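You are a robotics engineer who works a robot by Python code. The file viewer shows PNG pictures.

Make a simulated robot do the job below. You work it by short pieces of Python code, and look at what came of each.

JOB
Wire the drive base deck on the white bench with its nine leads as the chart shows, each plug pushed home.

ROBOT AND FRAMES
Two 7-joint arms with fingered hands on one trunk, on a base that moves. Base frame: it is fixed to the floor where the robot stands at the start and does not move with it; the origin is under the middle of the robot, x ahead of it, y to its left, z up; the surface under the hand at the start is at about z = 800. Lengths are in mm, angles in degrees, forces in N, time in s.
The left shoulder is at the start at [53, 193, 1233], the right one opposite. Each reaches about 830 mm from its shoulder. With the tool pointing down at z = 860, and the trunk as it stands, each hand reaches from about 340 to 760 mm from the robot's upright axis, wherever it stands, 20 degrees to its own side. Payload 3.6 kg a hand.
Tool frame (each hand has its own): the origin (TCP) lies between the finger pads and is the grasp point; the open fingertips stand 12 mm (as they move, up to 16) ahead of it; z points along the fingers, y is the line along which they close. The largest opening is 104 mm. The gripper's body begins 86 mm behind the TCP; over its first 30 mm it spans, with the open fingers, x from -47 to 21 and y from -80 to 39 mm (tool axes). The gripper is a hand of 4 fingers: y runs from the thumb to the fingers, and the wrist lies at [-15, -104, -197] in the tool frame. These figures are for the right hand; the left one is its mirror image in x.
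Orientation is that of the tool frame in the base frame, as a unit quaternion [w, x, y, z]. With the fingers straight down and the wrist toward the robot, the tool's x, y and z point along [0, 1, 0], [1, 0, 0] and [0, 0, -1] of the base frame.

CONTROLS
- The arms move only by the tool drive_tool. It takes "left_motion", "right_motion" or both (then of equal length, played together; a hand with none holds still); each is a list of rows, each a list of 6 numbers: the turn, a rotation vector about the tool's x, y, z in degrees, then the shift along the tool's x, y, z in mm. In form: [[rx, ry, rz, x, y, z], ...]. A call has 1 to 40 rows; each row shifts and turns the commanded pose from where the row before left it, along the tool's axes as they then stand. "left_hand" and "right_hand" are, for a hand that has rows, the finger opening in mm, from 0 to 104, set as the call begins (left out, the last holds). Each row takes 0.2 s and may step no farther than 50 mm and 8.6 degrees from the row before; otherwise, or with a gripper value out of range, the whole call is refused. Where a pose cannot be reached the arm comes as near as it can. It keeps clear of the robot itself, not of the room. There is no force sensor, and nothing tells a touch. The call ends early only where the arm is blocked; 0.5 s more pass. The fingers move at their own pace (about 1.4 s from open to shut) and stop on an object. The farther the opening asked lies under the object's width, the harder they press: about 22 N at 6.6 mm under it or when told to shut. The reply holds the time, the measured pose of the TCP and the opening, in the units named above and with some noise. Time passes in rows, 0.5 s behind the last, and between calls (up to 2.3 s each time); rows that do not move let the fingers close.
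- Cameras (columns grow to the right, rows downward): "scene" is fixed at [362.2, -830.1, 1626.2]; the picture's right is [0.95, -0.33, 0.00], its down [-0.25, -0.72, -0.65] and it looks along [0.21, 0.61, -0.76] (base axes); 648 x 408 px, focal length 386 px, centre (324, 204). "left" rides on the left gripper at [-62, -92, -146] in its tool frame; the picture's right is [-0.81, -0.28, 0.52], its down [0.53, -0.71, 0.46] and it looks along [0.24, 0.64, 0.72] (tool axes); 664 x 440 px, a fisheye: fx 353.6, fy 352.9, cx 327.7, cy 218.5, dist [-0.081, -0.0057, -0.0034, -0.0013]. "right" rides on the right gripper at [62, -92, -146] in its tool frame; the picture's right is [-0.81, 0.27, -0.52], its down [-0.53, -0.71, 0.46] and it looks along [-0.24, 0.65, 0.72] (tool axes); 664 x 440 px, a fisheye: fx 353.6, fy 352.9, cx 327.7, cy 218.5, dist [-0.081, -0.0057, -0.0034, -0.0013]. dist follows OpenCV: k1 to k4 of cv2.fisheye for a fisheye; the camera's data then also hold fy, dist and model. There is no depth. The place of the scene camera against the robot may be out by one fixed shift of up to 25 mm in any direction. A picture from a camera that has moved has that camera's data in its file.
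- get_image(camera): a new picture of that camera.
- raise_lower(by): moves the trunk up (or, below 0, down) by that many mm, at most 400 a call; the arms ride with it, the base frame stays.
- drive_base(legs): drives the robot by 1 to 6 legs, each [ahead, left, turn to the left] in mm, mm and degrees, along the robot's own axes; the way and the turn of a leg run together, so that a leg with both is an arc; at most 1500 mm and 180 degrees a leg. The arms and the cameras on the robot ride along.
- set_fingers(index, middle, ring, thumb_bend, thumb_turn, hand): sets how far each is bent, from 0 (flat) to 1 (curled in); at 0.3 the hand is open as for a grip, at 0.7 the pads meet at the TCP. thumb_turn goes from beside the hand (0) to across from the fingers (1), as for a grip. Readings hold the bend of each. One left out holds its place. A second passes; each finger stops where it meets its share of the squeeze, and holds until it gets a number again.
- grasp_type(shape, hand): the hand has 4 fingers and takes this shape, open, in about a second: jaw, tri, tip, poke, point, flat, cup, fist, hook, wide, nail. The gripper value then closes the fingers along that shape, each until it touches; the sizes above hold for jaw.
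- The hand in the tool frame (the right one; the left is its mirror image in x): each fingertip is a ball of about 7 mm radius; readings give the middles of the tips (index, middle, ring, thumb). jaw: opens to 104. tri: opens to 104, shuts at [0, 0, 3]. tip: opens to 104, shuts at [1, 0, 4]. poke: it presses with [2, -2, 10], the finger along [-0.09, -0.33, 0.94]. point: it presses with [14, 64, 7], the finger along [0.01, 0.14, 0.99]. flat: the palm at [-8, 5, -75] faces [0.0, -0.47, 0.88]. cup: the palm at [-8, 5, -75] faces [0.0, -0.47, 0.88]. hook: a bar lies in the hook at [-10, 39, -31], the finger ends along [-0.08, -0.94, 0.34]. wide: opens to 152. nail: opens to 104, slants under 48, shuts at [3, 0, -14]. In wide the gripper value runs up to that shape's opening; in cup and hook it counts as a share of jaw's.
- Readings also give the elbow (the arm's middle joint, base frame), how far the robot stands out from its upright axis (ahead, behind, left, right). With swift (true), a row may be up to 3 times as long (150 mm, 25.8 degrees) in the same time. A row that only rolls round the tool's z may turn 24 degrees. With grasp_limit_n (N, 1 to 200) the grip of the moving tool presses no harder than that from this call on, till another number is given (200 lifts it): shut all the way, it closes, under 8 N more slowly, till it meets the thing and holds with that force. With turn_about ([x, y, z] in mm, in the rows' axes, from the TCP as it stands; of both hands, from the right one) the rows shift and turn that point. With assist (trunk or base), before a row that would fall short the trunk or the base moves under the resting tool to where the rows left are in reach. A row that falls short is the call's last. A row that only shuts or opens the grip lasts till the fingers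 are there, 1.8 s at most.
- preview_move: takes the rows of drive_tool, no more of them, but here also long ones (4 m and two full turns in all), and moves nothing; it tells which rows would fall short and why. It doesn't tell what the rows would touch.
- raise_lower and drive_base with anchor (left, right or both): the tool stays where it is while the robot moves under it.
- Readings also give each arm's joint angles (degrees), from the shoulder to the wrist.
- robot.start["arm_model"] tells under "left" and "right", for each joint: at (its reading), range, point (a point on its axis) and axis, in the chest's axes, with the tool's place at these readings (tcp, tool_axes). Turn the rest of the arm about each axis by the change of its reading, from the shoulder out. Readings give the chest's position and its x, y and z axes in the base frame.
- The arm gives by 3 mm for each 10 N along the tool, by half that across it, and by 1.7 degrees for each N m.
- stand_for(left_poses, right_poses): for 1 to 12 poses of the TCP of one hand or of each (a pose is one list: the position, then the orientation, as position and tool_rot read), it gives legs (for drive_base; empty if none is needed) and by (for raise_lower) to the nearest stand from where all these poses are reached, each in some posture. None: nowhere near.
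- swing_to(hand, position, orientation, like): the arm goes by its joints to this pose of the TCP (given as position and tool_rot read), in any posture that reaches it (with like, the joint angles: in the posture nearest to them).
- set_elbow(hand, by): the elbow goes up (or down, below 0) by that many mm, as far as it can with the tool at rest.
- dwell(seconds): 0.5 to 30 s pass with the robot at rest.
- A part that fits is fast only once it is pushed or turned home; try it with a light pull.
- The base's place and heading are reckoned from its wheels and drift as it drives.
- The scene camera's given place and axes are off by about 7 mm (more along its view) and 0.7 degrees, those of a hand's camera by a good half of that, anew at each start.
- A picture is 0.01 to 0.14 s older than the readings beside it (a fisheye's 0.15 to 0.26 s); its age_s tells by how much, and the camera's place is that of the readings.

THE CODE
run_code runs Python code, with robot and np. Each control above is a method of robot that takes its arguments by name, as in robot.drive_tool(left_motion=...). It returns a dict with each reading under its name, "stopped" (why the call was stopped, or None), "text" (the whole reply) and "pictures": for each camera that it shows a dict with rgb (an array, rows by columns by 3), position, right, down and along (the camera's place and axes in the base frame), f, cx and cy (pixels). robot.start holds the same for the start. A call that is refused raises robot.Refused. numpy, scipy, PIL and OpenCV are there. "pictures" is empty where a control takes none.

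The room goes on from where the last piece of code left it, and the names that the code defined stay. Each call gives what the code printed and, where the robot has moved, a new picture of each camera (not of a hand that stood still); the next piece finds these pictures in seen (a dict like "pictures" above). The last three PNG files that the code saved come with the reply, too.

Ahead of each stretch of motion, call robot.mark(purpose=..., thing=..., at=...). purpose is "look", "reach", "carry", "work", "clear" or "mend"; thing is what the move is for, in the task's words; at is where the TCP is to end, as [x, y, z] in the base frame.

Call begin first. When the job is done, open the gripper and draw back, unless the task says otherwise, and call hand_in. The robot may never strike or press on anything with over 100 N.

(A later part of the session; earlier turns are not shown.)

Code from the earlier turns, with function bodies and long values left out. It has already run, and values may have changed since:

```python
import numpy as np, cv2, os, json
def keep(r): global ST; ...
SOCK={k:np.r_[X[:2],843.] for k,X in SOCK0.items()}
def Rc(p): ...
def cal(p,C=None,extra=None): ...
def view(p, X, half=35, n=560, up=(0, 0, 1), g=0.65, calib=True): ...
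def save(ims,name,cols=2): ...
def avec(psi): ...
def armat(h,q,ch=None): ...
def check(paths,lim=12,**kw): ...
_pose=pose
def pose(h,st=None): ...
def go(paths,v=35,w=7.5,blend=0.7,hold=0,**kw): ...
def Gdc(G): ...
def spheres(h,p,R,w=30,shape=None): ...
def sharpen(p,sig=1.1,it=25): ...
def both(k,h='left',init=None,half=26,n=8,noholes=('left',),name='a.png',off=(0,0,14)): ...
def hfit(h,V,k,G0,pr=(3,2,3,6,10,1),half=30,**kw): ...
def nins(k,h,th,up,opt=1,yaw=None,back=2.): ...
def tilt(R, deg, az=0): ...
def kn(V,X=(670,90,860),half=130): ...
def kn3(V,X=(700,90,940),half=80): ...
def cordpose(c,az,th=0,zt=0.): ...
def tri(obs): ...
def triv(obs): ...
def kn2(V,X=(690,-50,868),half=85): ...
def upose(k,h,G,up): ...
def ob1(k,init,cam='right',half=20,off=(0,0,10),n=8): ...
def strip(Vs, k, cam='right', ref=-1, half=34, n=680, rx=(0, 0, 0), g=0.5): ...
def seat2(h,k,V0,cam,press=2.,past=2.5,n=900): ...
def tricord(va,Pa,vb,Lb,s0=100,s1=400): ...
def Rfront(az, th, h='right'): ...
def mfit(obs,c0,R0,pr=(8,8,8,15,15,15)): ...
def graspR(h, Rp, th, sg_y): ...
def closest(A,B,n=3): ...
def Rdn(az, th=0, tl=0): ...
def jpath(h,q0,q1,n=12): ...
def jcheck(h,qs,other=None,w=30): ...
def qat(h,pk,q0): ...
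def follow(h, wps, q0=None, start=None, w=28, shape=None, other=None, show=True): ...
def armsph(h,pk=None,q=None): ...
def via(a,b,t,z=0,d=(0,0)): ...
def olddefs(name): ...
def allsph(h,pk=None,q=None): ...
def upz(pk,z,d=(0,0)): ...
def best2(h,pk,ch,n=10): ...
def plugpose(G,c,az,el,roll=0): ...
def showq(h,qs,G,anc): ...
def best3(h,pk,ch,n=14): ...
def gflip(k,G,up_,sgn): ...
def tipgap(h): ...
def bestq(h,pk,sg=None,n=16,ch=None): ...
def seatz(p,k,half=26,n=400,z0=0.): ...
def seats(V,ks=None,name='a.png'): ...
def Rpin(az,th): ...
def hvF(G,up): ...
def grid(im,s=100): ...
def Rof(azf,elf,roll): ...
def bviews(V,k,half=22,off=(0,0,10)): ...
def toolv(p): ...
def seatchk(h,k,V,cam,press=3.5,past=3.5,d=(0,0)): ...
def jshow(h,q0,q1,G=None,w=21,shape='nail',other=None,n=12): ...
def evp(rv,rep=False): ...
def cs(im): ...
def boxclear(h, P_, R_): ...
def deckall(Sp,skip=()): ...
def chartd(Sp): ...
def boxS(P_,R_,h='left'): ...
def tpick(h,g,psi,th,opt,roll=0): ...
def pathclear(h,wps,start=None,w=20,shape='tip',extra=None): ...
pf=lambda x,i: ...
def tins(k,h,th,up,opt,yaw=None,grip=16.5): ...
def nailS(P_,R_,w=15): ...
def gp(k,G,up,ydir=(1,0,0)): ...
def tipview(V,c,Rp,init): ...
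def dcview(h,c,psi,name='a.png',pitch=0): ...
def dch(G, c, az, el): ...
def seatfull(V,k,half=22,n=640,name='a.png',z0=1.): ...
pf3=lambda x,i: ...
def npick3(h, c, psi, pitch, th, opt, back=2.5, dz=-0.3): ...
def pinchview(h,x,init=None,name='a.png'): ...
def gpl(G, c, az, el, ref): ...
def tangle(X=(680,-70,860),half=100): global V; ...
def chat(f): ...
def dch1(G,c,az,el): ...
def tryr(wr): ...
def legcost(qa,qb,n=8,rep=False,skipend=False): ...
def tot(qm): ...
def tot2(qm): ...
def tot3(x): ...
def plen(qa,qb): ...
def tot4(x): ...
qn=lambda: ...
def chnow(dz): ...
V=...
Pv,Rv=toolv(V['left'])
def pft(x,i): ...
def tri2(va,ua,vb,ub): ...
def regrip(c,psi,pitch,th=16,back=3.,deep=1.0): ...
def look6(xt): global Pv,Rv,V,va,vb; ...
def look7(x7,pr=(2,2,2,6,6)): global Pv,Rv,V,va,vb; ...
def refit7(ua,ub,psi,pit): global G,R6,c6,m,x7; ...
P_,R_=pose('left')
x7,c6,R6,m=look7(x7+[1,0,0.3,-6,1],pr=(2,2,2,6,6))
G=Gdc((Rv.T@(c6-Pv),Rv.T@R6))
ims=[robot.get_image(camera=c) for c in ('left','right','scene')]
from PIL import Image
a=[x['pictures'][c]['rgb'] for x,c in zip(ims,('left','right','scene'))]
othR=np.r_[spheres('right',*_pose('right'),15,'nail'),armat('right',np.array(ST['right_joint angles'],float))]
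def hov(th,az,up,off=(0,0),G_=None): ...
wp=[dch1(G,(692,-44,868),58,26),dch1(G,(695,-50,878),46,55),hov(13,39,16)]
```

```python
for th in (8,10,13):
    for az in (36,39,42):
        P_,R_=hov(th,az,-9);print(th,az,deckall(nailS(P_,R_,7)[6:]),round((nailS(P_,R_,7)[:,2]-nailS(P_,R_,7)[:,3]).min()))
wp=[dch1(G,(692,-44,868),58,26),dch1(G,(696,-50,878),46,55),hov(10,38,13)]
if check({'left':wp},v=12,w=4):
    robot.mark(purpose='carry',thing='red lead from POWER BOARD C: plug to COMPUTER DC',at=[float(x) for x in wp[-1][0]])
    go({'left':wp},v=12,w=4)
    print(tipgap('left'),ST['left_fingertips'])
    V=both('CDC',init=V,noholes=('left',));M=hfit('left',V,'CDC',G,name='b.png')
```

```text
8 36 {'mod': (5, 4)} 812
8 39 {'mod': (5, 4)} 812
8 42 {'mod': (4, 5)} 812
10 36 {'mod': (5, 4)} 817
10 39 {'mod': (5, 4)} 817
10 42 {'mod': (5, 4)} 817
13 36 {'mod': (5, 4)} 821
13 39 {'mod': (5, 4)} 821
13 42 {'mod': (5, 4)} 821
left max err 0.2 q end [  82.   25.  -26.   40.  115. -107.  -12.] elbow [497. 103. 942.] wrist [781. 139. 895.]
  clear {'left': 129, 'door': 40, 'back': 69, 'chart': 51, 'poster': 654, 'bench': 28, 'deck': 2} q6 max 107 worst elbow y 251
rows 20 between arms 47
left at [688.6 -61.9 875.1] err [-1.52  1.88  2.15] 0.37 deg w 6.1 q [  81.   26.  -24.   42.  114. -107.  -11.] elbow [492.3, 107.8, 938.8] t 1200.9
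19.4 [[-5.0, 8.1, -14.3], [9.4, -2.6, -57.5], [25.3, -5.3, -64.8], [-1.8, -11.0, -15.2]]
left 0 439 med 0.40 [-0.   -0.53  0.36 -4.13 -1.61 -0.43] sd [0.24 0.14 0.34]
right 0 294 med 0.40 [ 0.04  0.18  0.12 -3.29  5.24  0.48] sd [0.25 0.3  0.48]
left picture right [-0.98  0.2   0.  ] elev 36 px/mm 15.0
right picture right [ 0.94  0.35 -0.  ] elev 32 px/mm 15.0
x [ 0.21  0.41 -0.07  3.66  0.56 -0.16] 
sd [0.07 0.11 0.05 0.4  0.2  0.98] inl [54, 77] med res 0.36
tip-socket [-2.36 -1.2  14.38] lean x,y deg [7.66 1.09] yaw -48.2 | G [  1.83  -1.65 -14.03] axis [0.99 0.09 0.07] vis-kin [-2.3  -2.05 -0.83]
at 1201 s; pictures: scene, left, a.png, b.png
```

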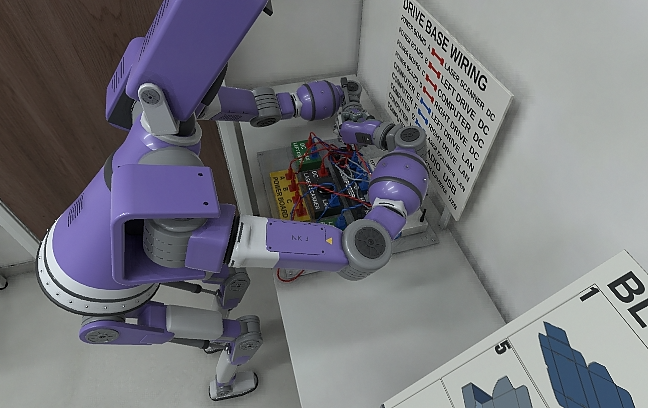

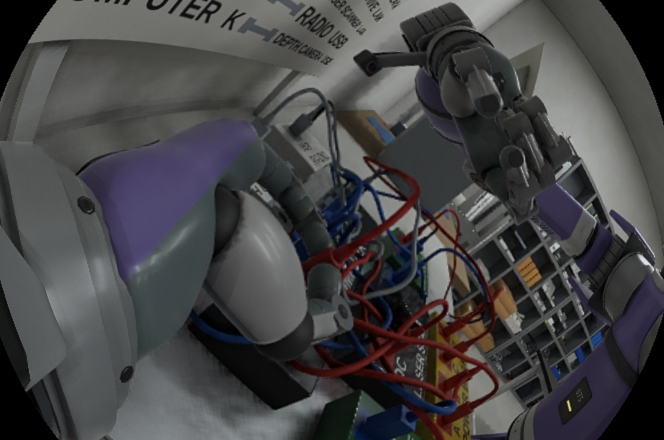

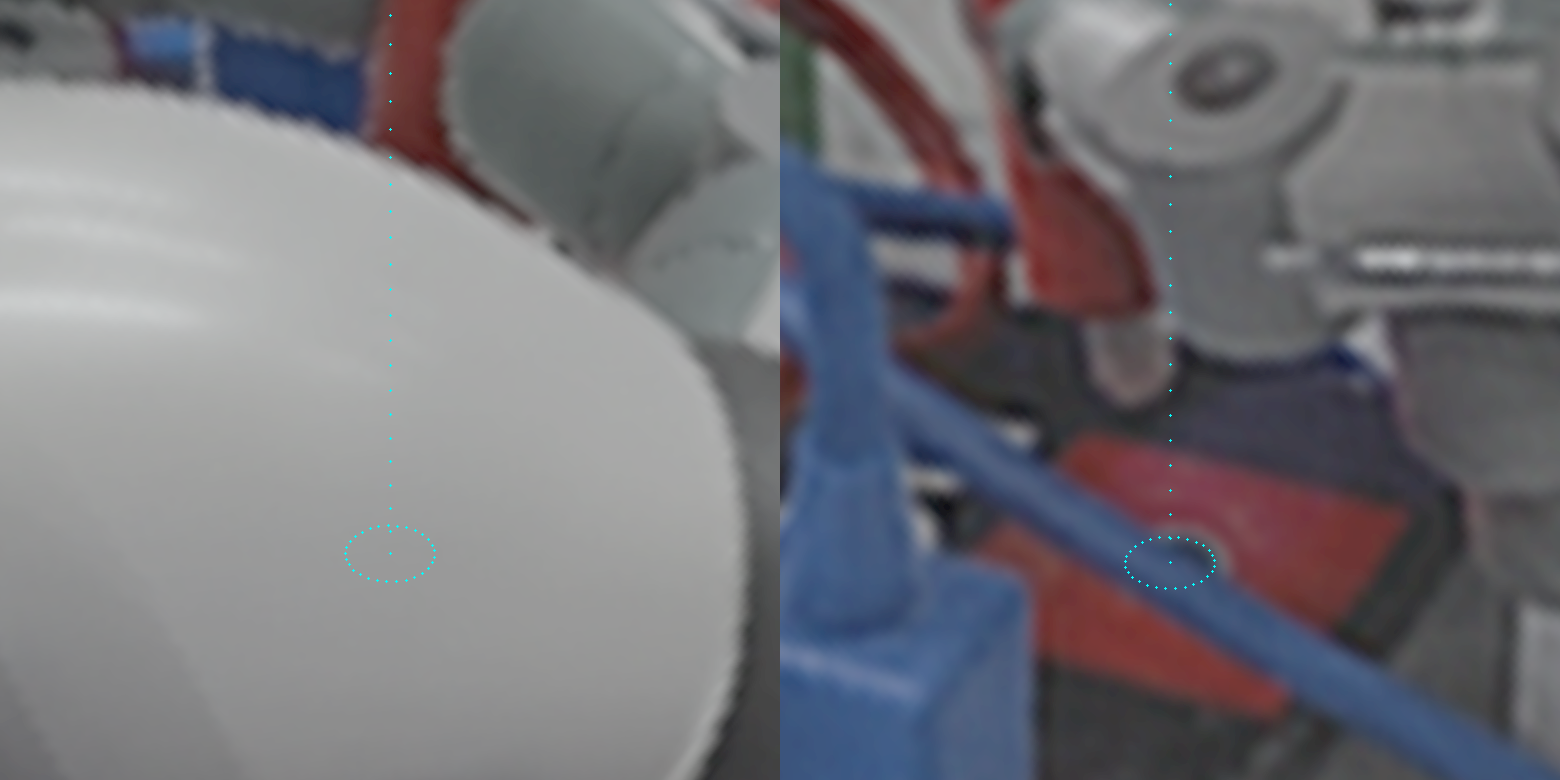

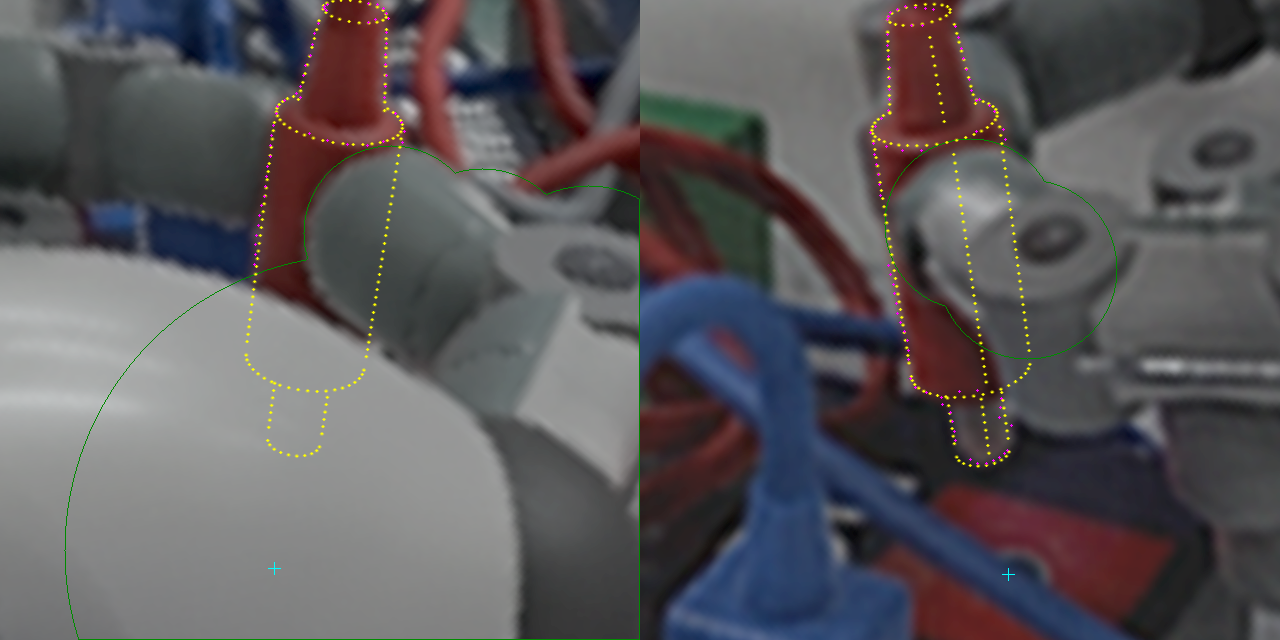

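```python
ims=[]
for c in ('left','right'):
    pp=sharpen(V[c],1.0,12) if c=='right' else V[c];v=view(cal(pp,extra=pp['pnp']),SOCK['CDC']+[8,8,15],65,900,calib=False,g=.5);ims.append(v['rgb'])
save(ims,'a.png')
```

```text
at 1201 s; pictures: a.png
```

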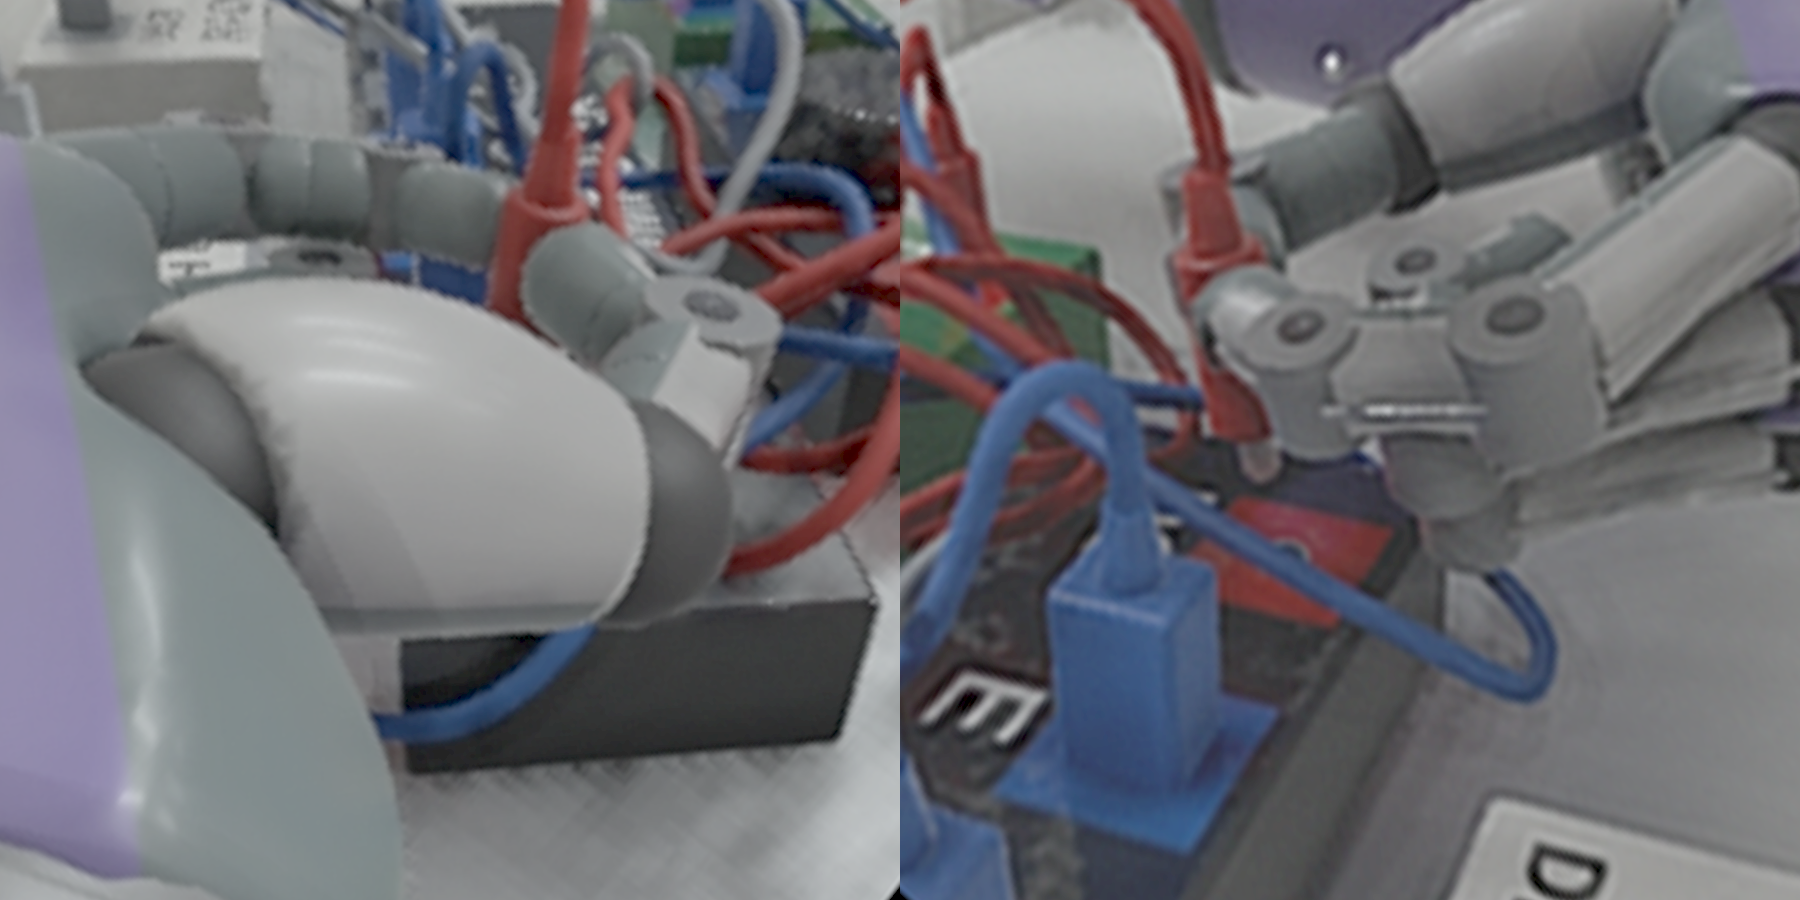

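```python
P_,R_=pose('left');tgt=(P_+[2.9,1.4,-11],R_)
robot.mark(purpose='carry',thing='red plug into COMPUTER DC',at=[float(x) for x in tgt[0]])
go({'left':[tgt]},v=6)
print(tipgap('left'),ST['left_fingertips'])
V=both('CDC',init=V,noholes=('left',),half=20,off=(0,0,8));M=hfit('left',V,'CDC',M['G'],name='b.png')
```

```text
left at [691.7 -62.4 864.1] err [-1.32 -0.02  2.15] 0.37 deg w 6.1 q [  83.   24.  -25.   37.  113. -108.  -15.] elbow [501.9, 98.6, 942.3] t 1202.0
19.4 [[-5.0, 8.1, -14.3], [9.4, -2.6, -57.5], [25.3, -5.3, -64.8], [-1.8, -11.0, -15.2]]
left 0 477 med 0.41 [-0.31  0.14  0.11 -2.13 -0.   -0.83] sd [0.24 0.13 0.35]
right 0 287 med 0.40 [ 0.05  0.14  0.11 -3.53  5.4   0.64] sd [0.26 0.3  0.48]
left picture right [-0.97  0.22  0.  ] elev 34 px/mm 19.5
right picture right [ 0.94  0.35 -0.  ] elev 33 px/mm 19.5
x [-0.26  0.08 -0.32  1.49 -0.53 -0.08] 
sd [0.07 0.08 0.06 0.32 0.21 0.99] inl [54, 65] med res 0.29
tip-socket [0.4  0.19 4.24] lean x,y deg [ 7.54 -0.67] yaw -48.5 | G [  1.59  -1.6  -14.37] axis [0.99 0.12 0.08] vis-kin [-2.93  0.42 -0.1 ]
at 1202 s; pictures: scene, left, a.png, b.png
```

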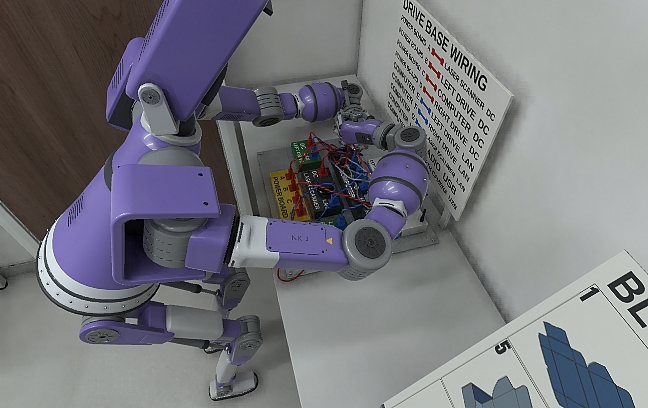

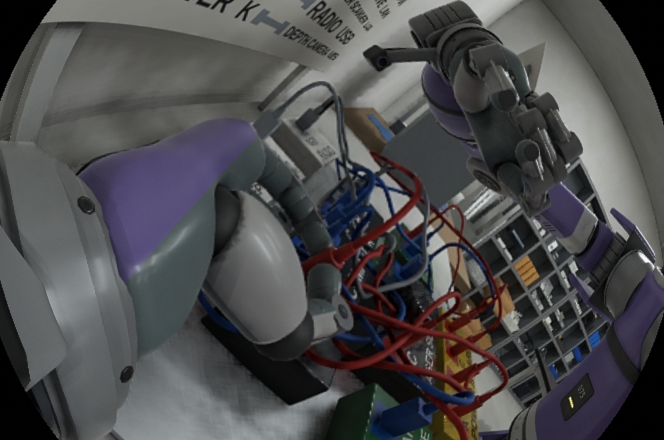

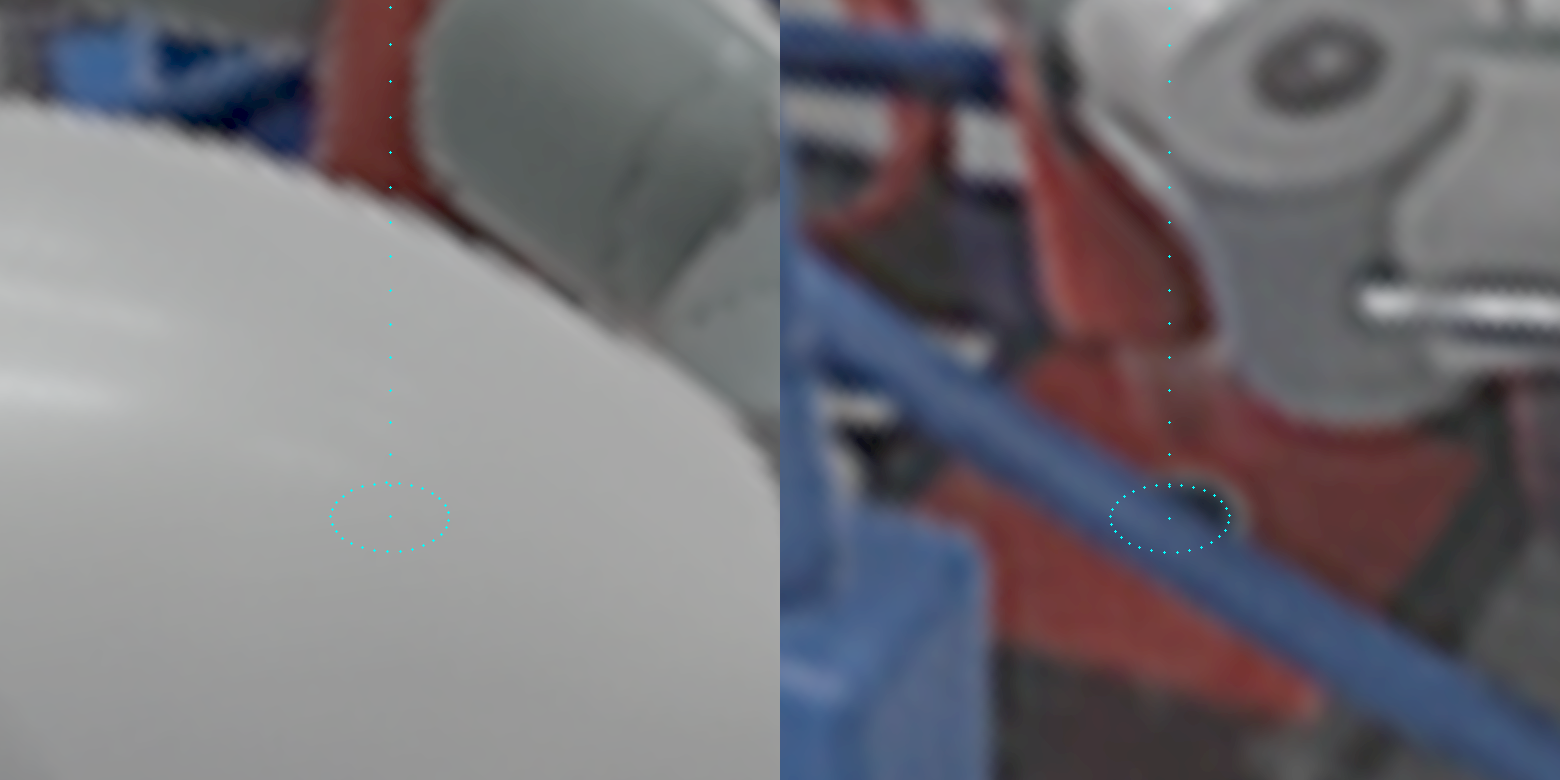

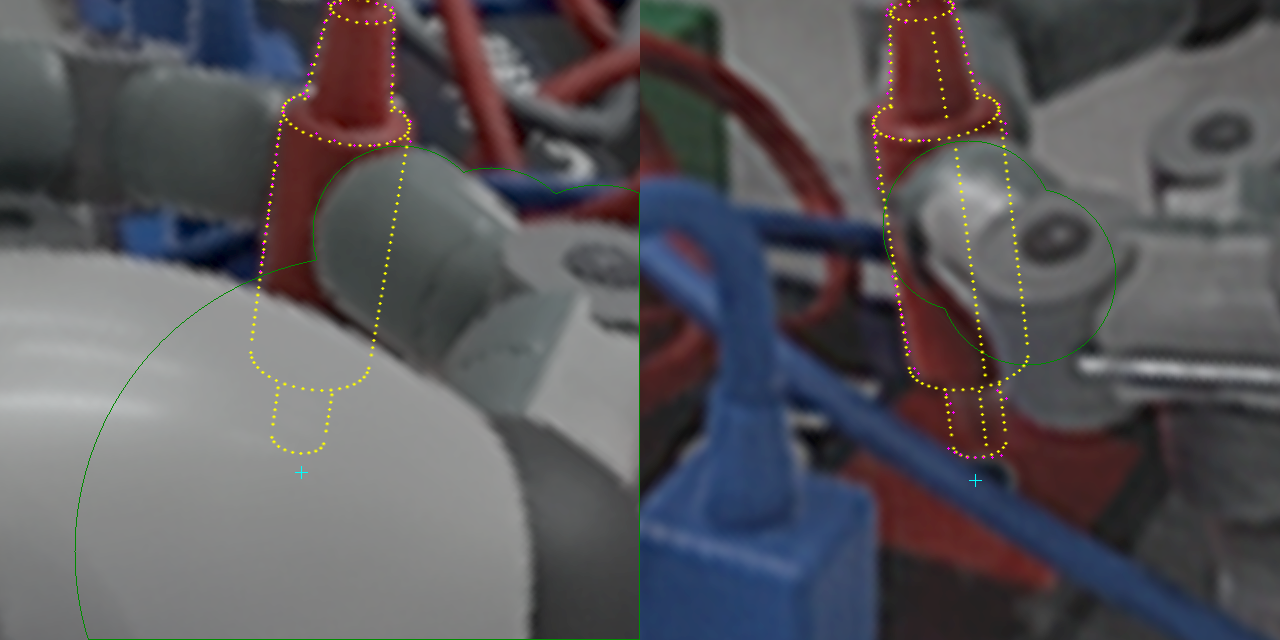

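```python
P_,R_=pose('left');tgt=(P_+[-0.2,-0.1,-7],R_)
robot.mark(purpose='work',thing='push the red plug home in COMPUTER DC',at=[float(x) for x in tgt[0]+[0,0,-7]])
go({'left':[tgt]},v=2.4)
print(tipgap('left'),ST['left_fingertips'])
V=both('CDC',init=V,noholes=('left',),half=20,off=(0,0,8));M=hfit('left',V,'CDC',M['G'],name='b.png')
```

```text
left at [692.2 -62.7 857.5] err [-0.62 -0.22  2.55] 0.67 deg w 6.0 q [  83.   24.  -26.   35.  112. -108.  -17.] elbow [507.6, 95.9, 942.3] t 1203.2
19.4 [[-5.0, 8.1, -14.3], [9.4, -2.6, -57.5], [25.2, -5.1, -66.5], [-1.8, -11.0, -15.2]]
left 0 512 med 0.44 [-0.28  0.26  0.17 -2.13  0.09 -0.33] sd [0.27 0.13 0.35]
right 0 272 med 0.37 [ 0.1   0.1   0.07 -3.71  5.36  0.52] sd [0.26 0.32 0.49]
left picture right [-0.97  0.23  0.  ] elev 32 px/mm 19.5
right picture right [ 0.94  0.35 -0.  ] elev 33 px/mm 19.5
x [-0.23 -0.1   0.26 -0.24 -2.75 -0.2 ] 
sd [0.07 0.09 0.05 0.37 0.2  0.97] inl [53, 69] med res 0.30
tip-socket [ 0.15 -0.7  -0.94] lean x,y deg [ 5.48 -2.05] yaw -48.4 | G [  1.35  -1.72 -14.13] axis [0.99 0.11 0.13] vis-kin [-2.61  0.44  1.13]
at 1203 s; pictures: scene, left, a.png, b.png
```

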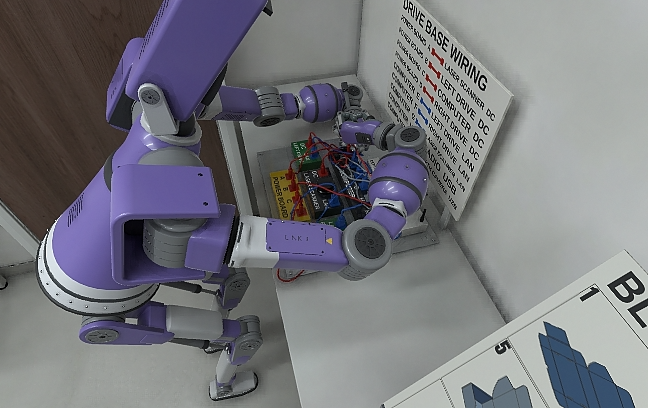

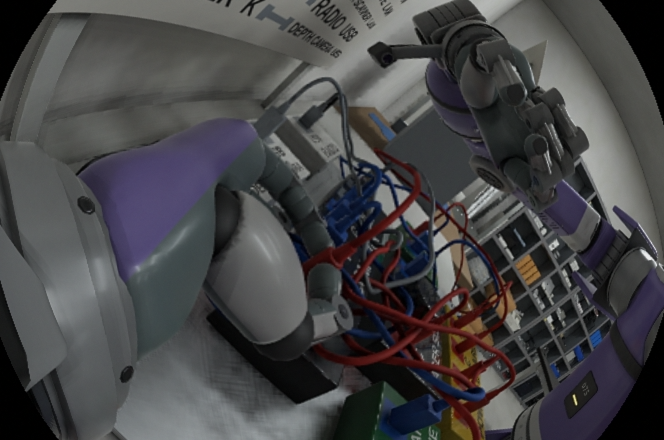

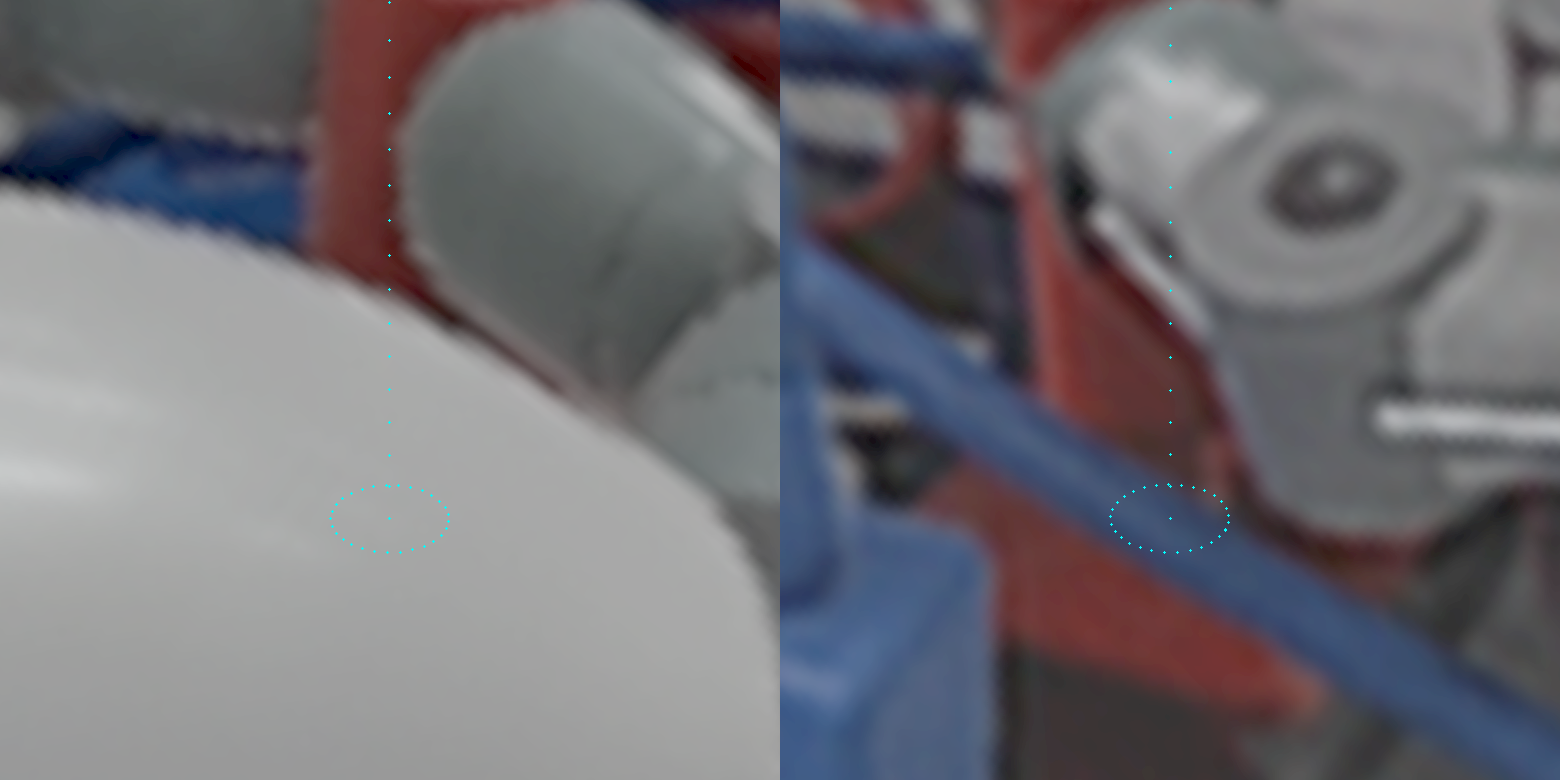

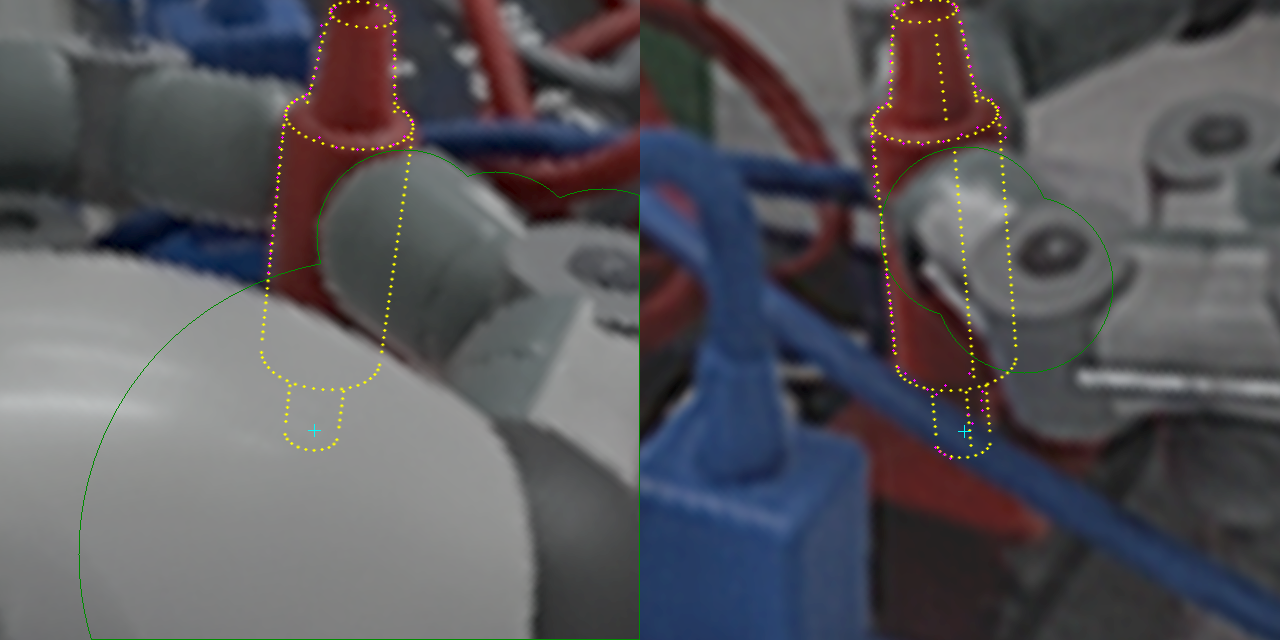

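```python
P_,R_=pose('left');go({'left':[(P_+[2.0,-0.3,-2.5],R_),(P_+[2.4,-0.4,-6],R_)]},v=1.8)
print(tipgap('left'),ST['left_fingertips'])
V=both('CDC',init=V,noholes=('left',),half=20,off=(0,0,8));M=hfit('left',V,'CDC',M['G'],name='b.png')
```

```text
left at [693.4 -62.4 853. ] err [-1.82  0.48  4.05] 0.56 deg w 6.0 q [  84.   23.  -26.   31.  112. -109.  -19.] elbow [507.2, 96.2, 947.8] t 1204.6
19.0 [[-5.0, 8.1, -14.3], [9.4, -2.6, -57.5], [25.2, -5.1, -66.5], [-3.1, -10.7, -16.0]]
left 0 526 med 0.39 [-0.11  0.04  0.02 -2.49 -0.28  0.42] sd [0.22 0.13 0.29]
right 0 261 med 0.41 [ 0.08  0.18  0.09 -3.52  5.28  0.52] sd [0.26 0.32 0.5 ]
left picture right [-0.97  0.24  0.  ] elev 31 px/mm 19.5
right picture right [ 0.94  0.35 -0.  ] elev 33 px/mm 19.5
x [-1.08 -0.11  0.38 -2.12 -2.54 -0.07] 
sd [0.07 0.13 0.08 0.47 0.28 0.99] inl [50, 63] med res 0.34
tip-socket [ 0.01 -1.16 -4.14] lean x,y deg [ 2.35 -1.96] yaw -48.2 | G [  0.25  -1.95 -13.89] axis [0.98 0.08 0.17] vis-kin [-2.3  -0.24  1.43]
at 1205 s; pictures: scene, left, a.png, b.png
```

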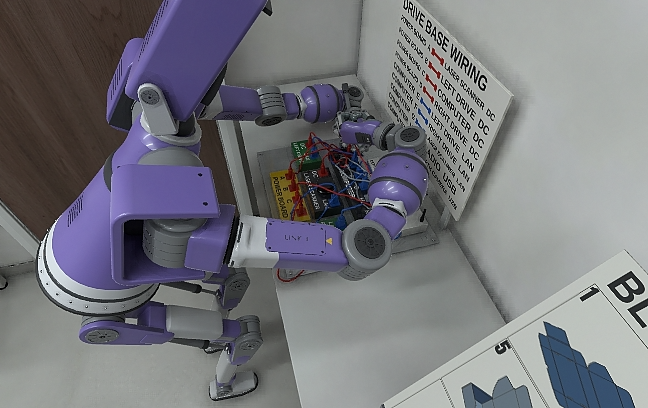

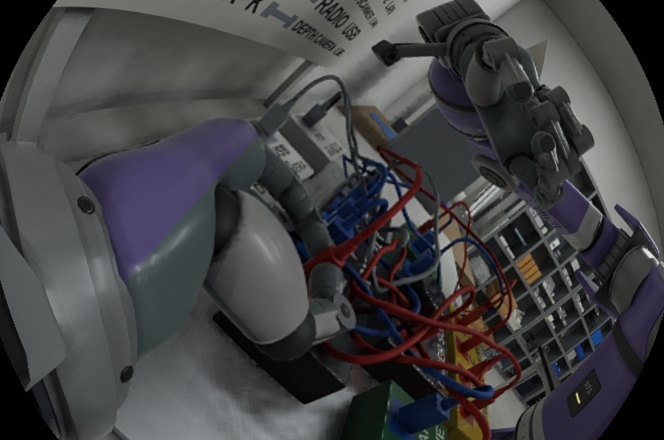

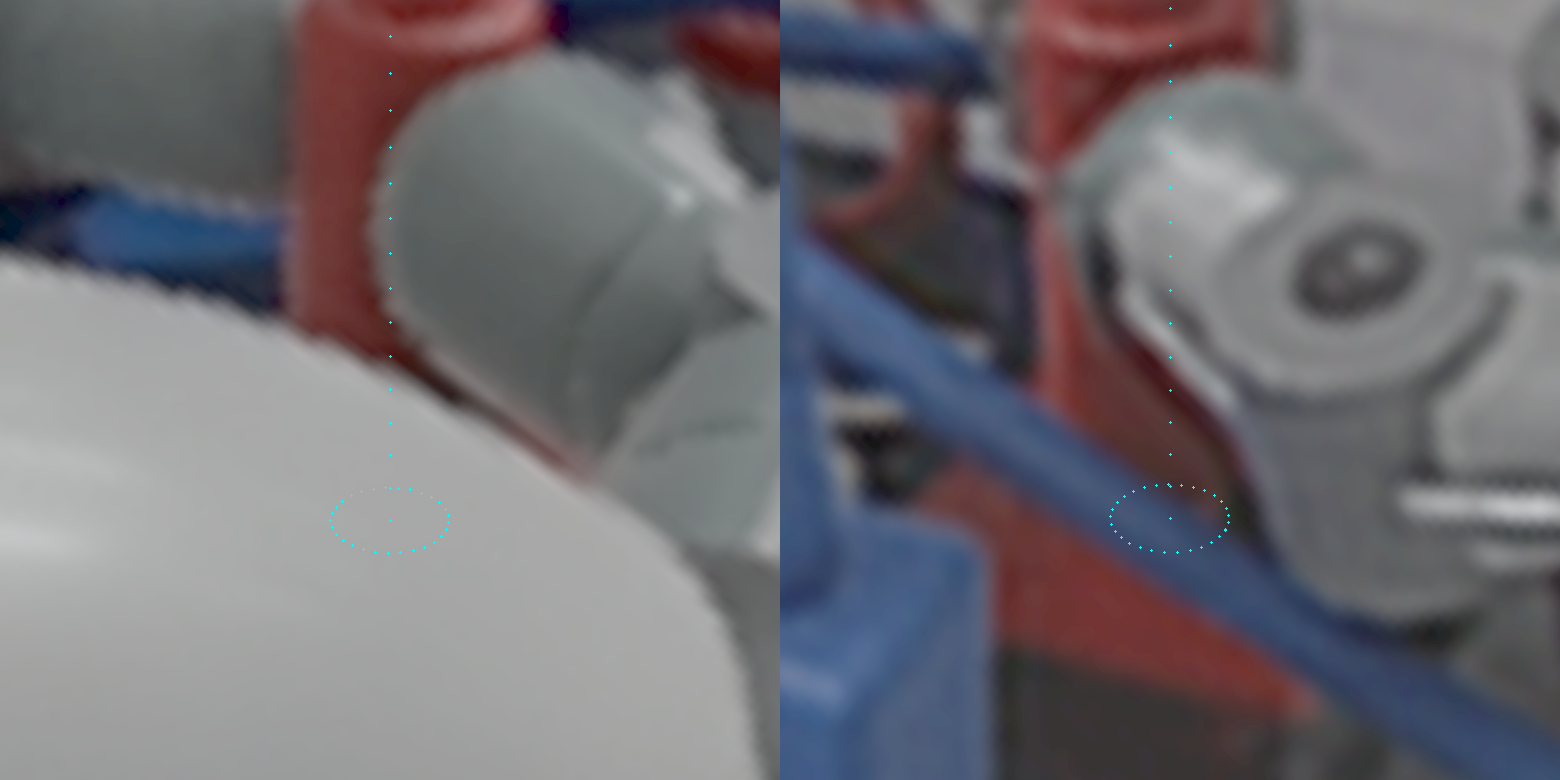

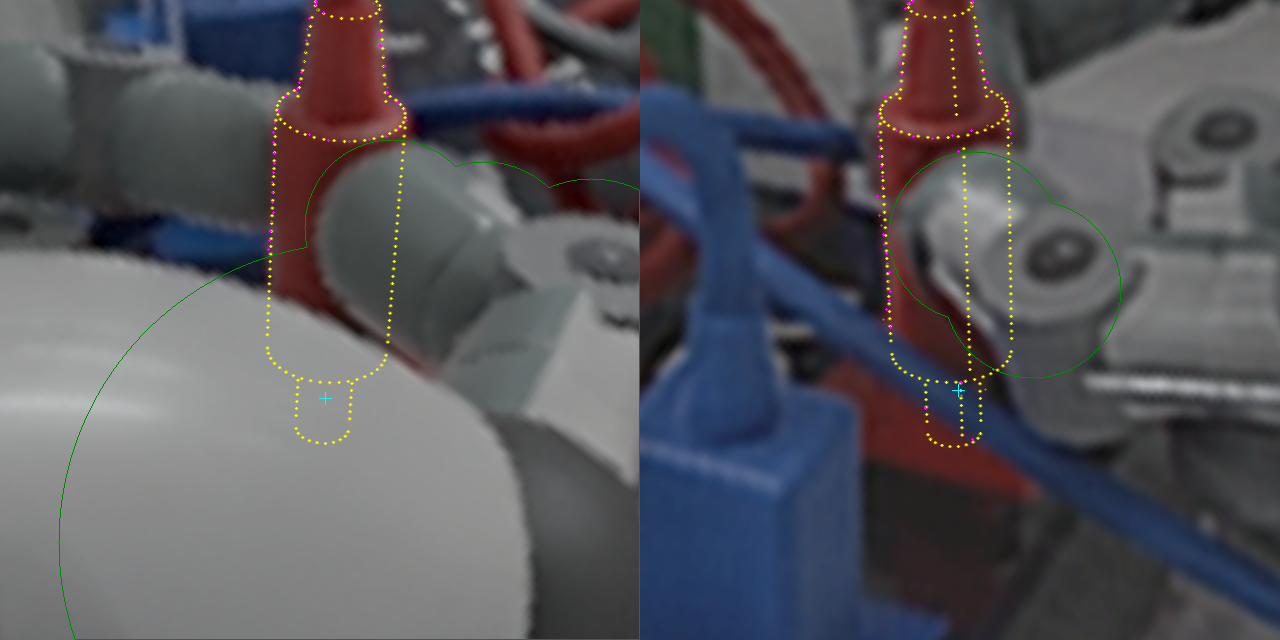

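```python
P_,R_=pose('left');go({'left':[(P_+[0.3,0,-5],R_)]},v=1.7)
print(tipgap('left'),ST['left_fingertips'])
V=both('CDC',init=V,noholes=('left',),half=20,off=(0,0,12));M=hfit('left',V,'CDC',M['G'],name='b.png')
```

```text
left at [694.  -61.8 849.4] err [-1.52  1.08  5.45] 0.47 deg w 6.0 q [  86.   22.  -27.   28.  111. -110.  -21.] elbow [507.9, 85.3, 951.6] t 1205.6
19.0 [[-5.0, 8.1, -14.3], [9.4, -2.6, -57.5], [25.0, -5.1, -65.3], [-4.0, -10.9, -15.1]]
left 0 516 med 0.40 [-0.11  0.03  0.05 -1.73 -0.06  0.41] sd [0.25 0.12 0.3 ]
right 0 257 med 0.39 [ 0.09  0.15  0.07 -3.21  5.14  0.65] sd [0.26 0.32 0.49]
left picture right [-0.97  0.24  0.  ] elev 29 px/mm 19.5
right picture right [ 0.94  0.35 -0.  ] elev 32 px/mm 19.5
x [-0.31 -0.37  0.23 -2.91 -1.12 -0.05] 
sd [0.07 0.11 0.06 0.35 0.22 0.98] inl [52, 75] med res 0.42
tip-socket [-0.32 -0.45 -8.7 ] lean x,y deg [-0.42 -0.4 ] yaw -48.1 | G [ -0.06  -2.34 -13.71] axis [0.98 0.03 0.19] vis-kin [-1.76 -0.88  0.24]
at 1206 s; pictures: scene, left, a.png, b.png
```

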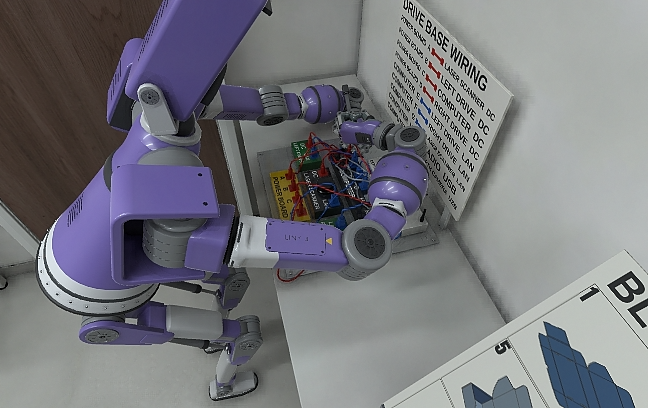

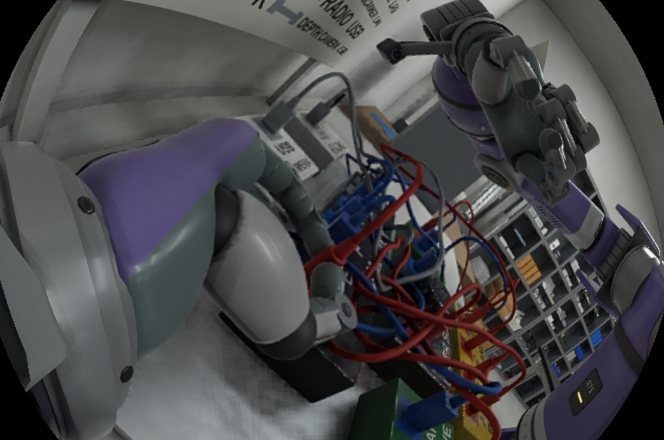

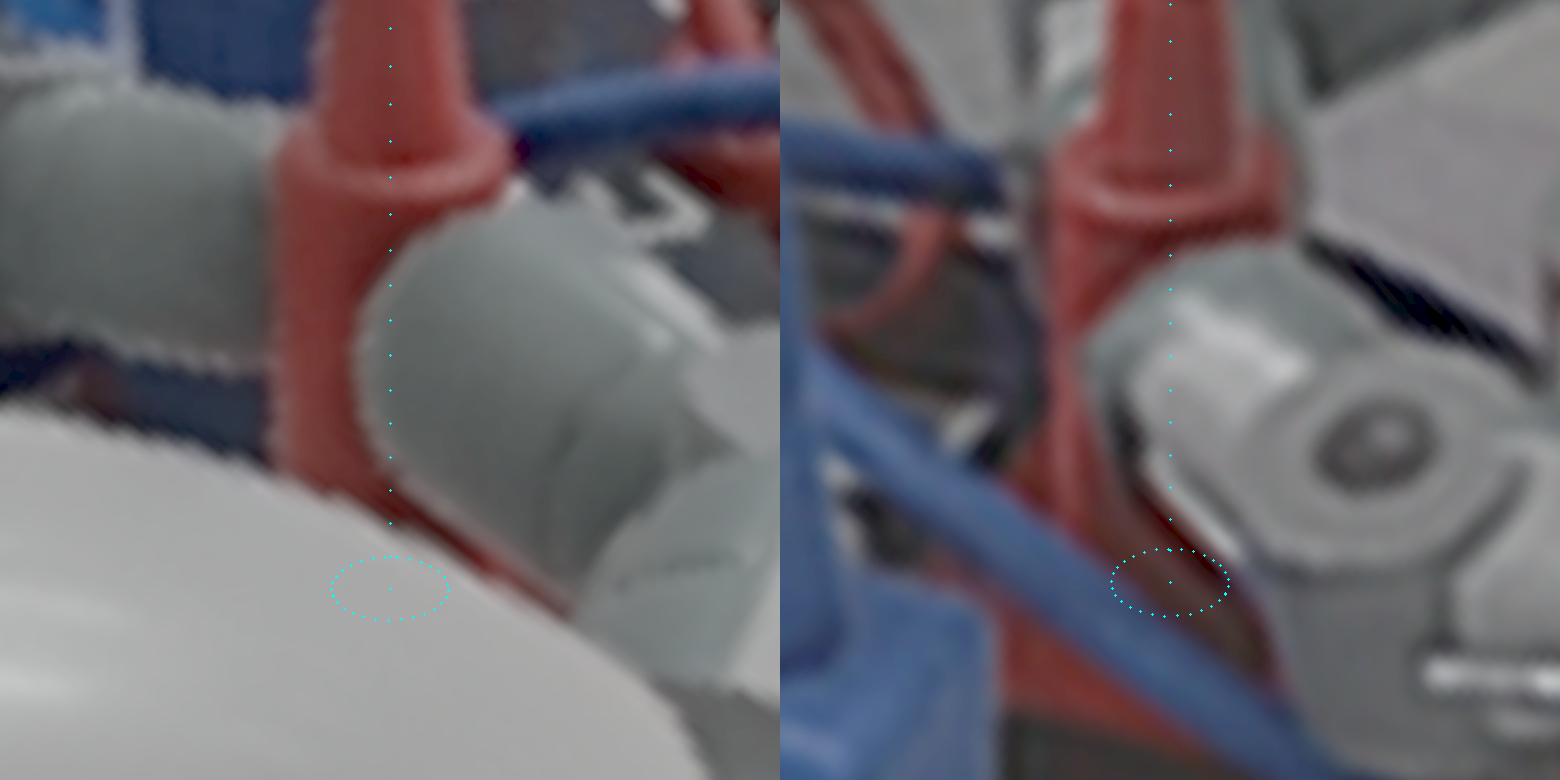

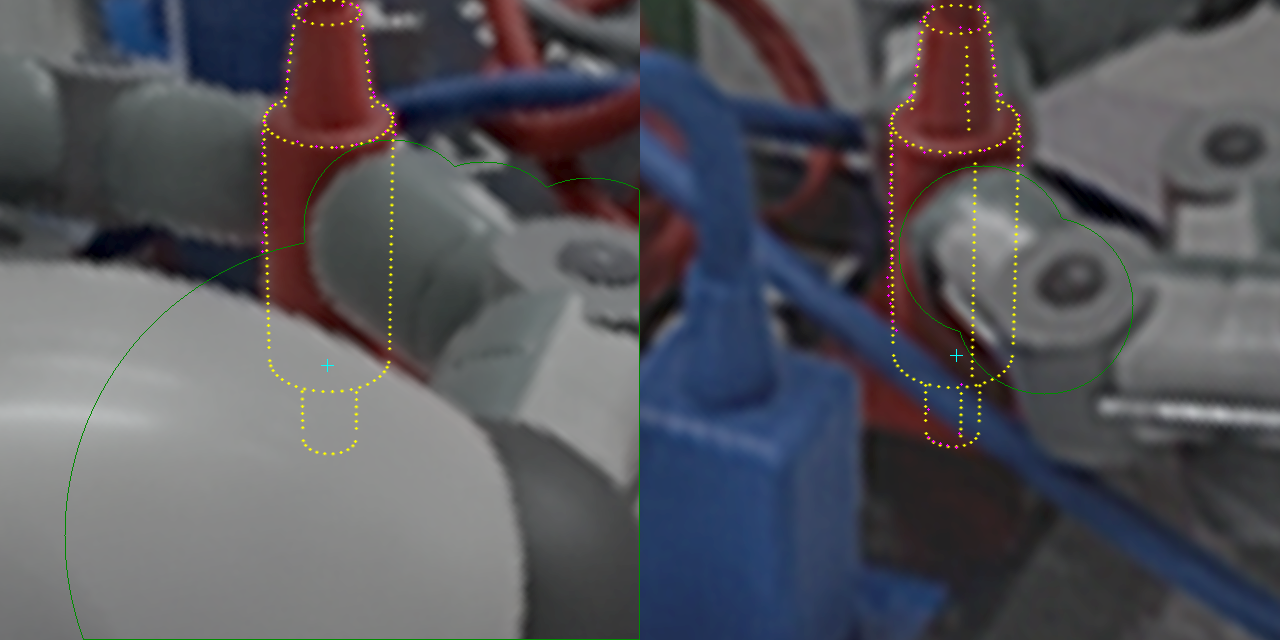

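```python
Va,Vb=seatchk('left','CDC',V,'right',press=2.5,past=3)
```

```text
left at [694.2 -61.2 848.8] err [-1.32  1.68  7.35] 0.60 deg w 5.9 q [  86.   22.  -27.   26.  110. -110.  -22.] elbow [514.3, 83.0, 956.9] t 1206.6
right 0 261 med 0.34 [ 0.06  0.12 -0.01 -3.51  5.36  0.91] sd [0.25 0.32 0.47]
pressed [ 0.4   0.11 -0.07] [[-5.0, 8.1, -14.3], [9.4, -2.6, -57.5], [25.0, -5.1, -65.3], [-4.0, -10.9, -15.1]]
left at [695.1 -62.5 850.1] err [-0.42  0.38 -1.7 ] 0.42 deg w 4.9 q [  85.   23.  -26.   31.  111. -109.  -19.] elbow [506.7, 88.9, 951.2] t 1207.8
right 0 261 med 0.41 [ 0.04  0.24  0.18 -3.23  4.44  0.24] sd [0.3  0.33 0.5 ]
pulled [-0.27 -0.15  0.27] [[-4.9, 8.6, -12.9], [9.4, -2.6, -57.5], [25.0, -5.1, -65.3], [-2.7, -11.0, -15.6]]
at 1208 s; pictures: scene, a.png
```

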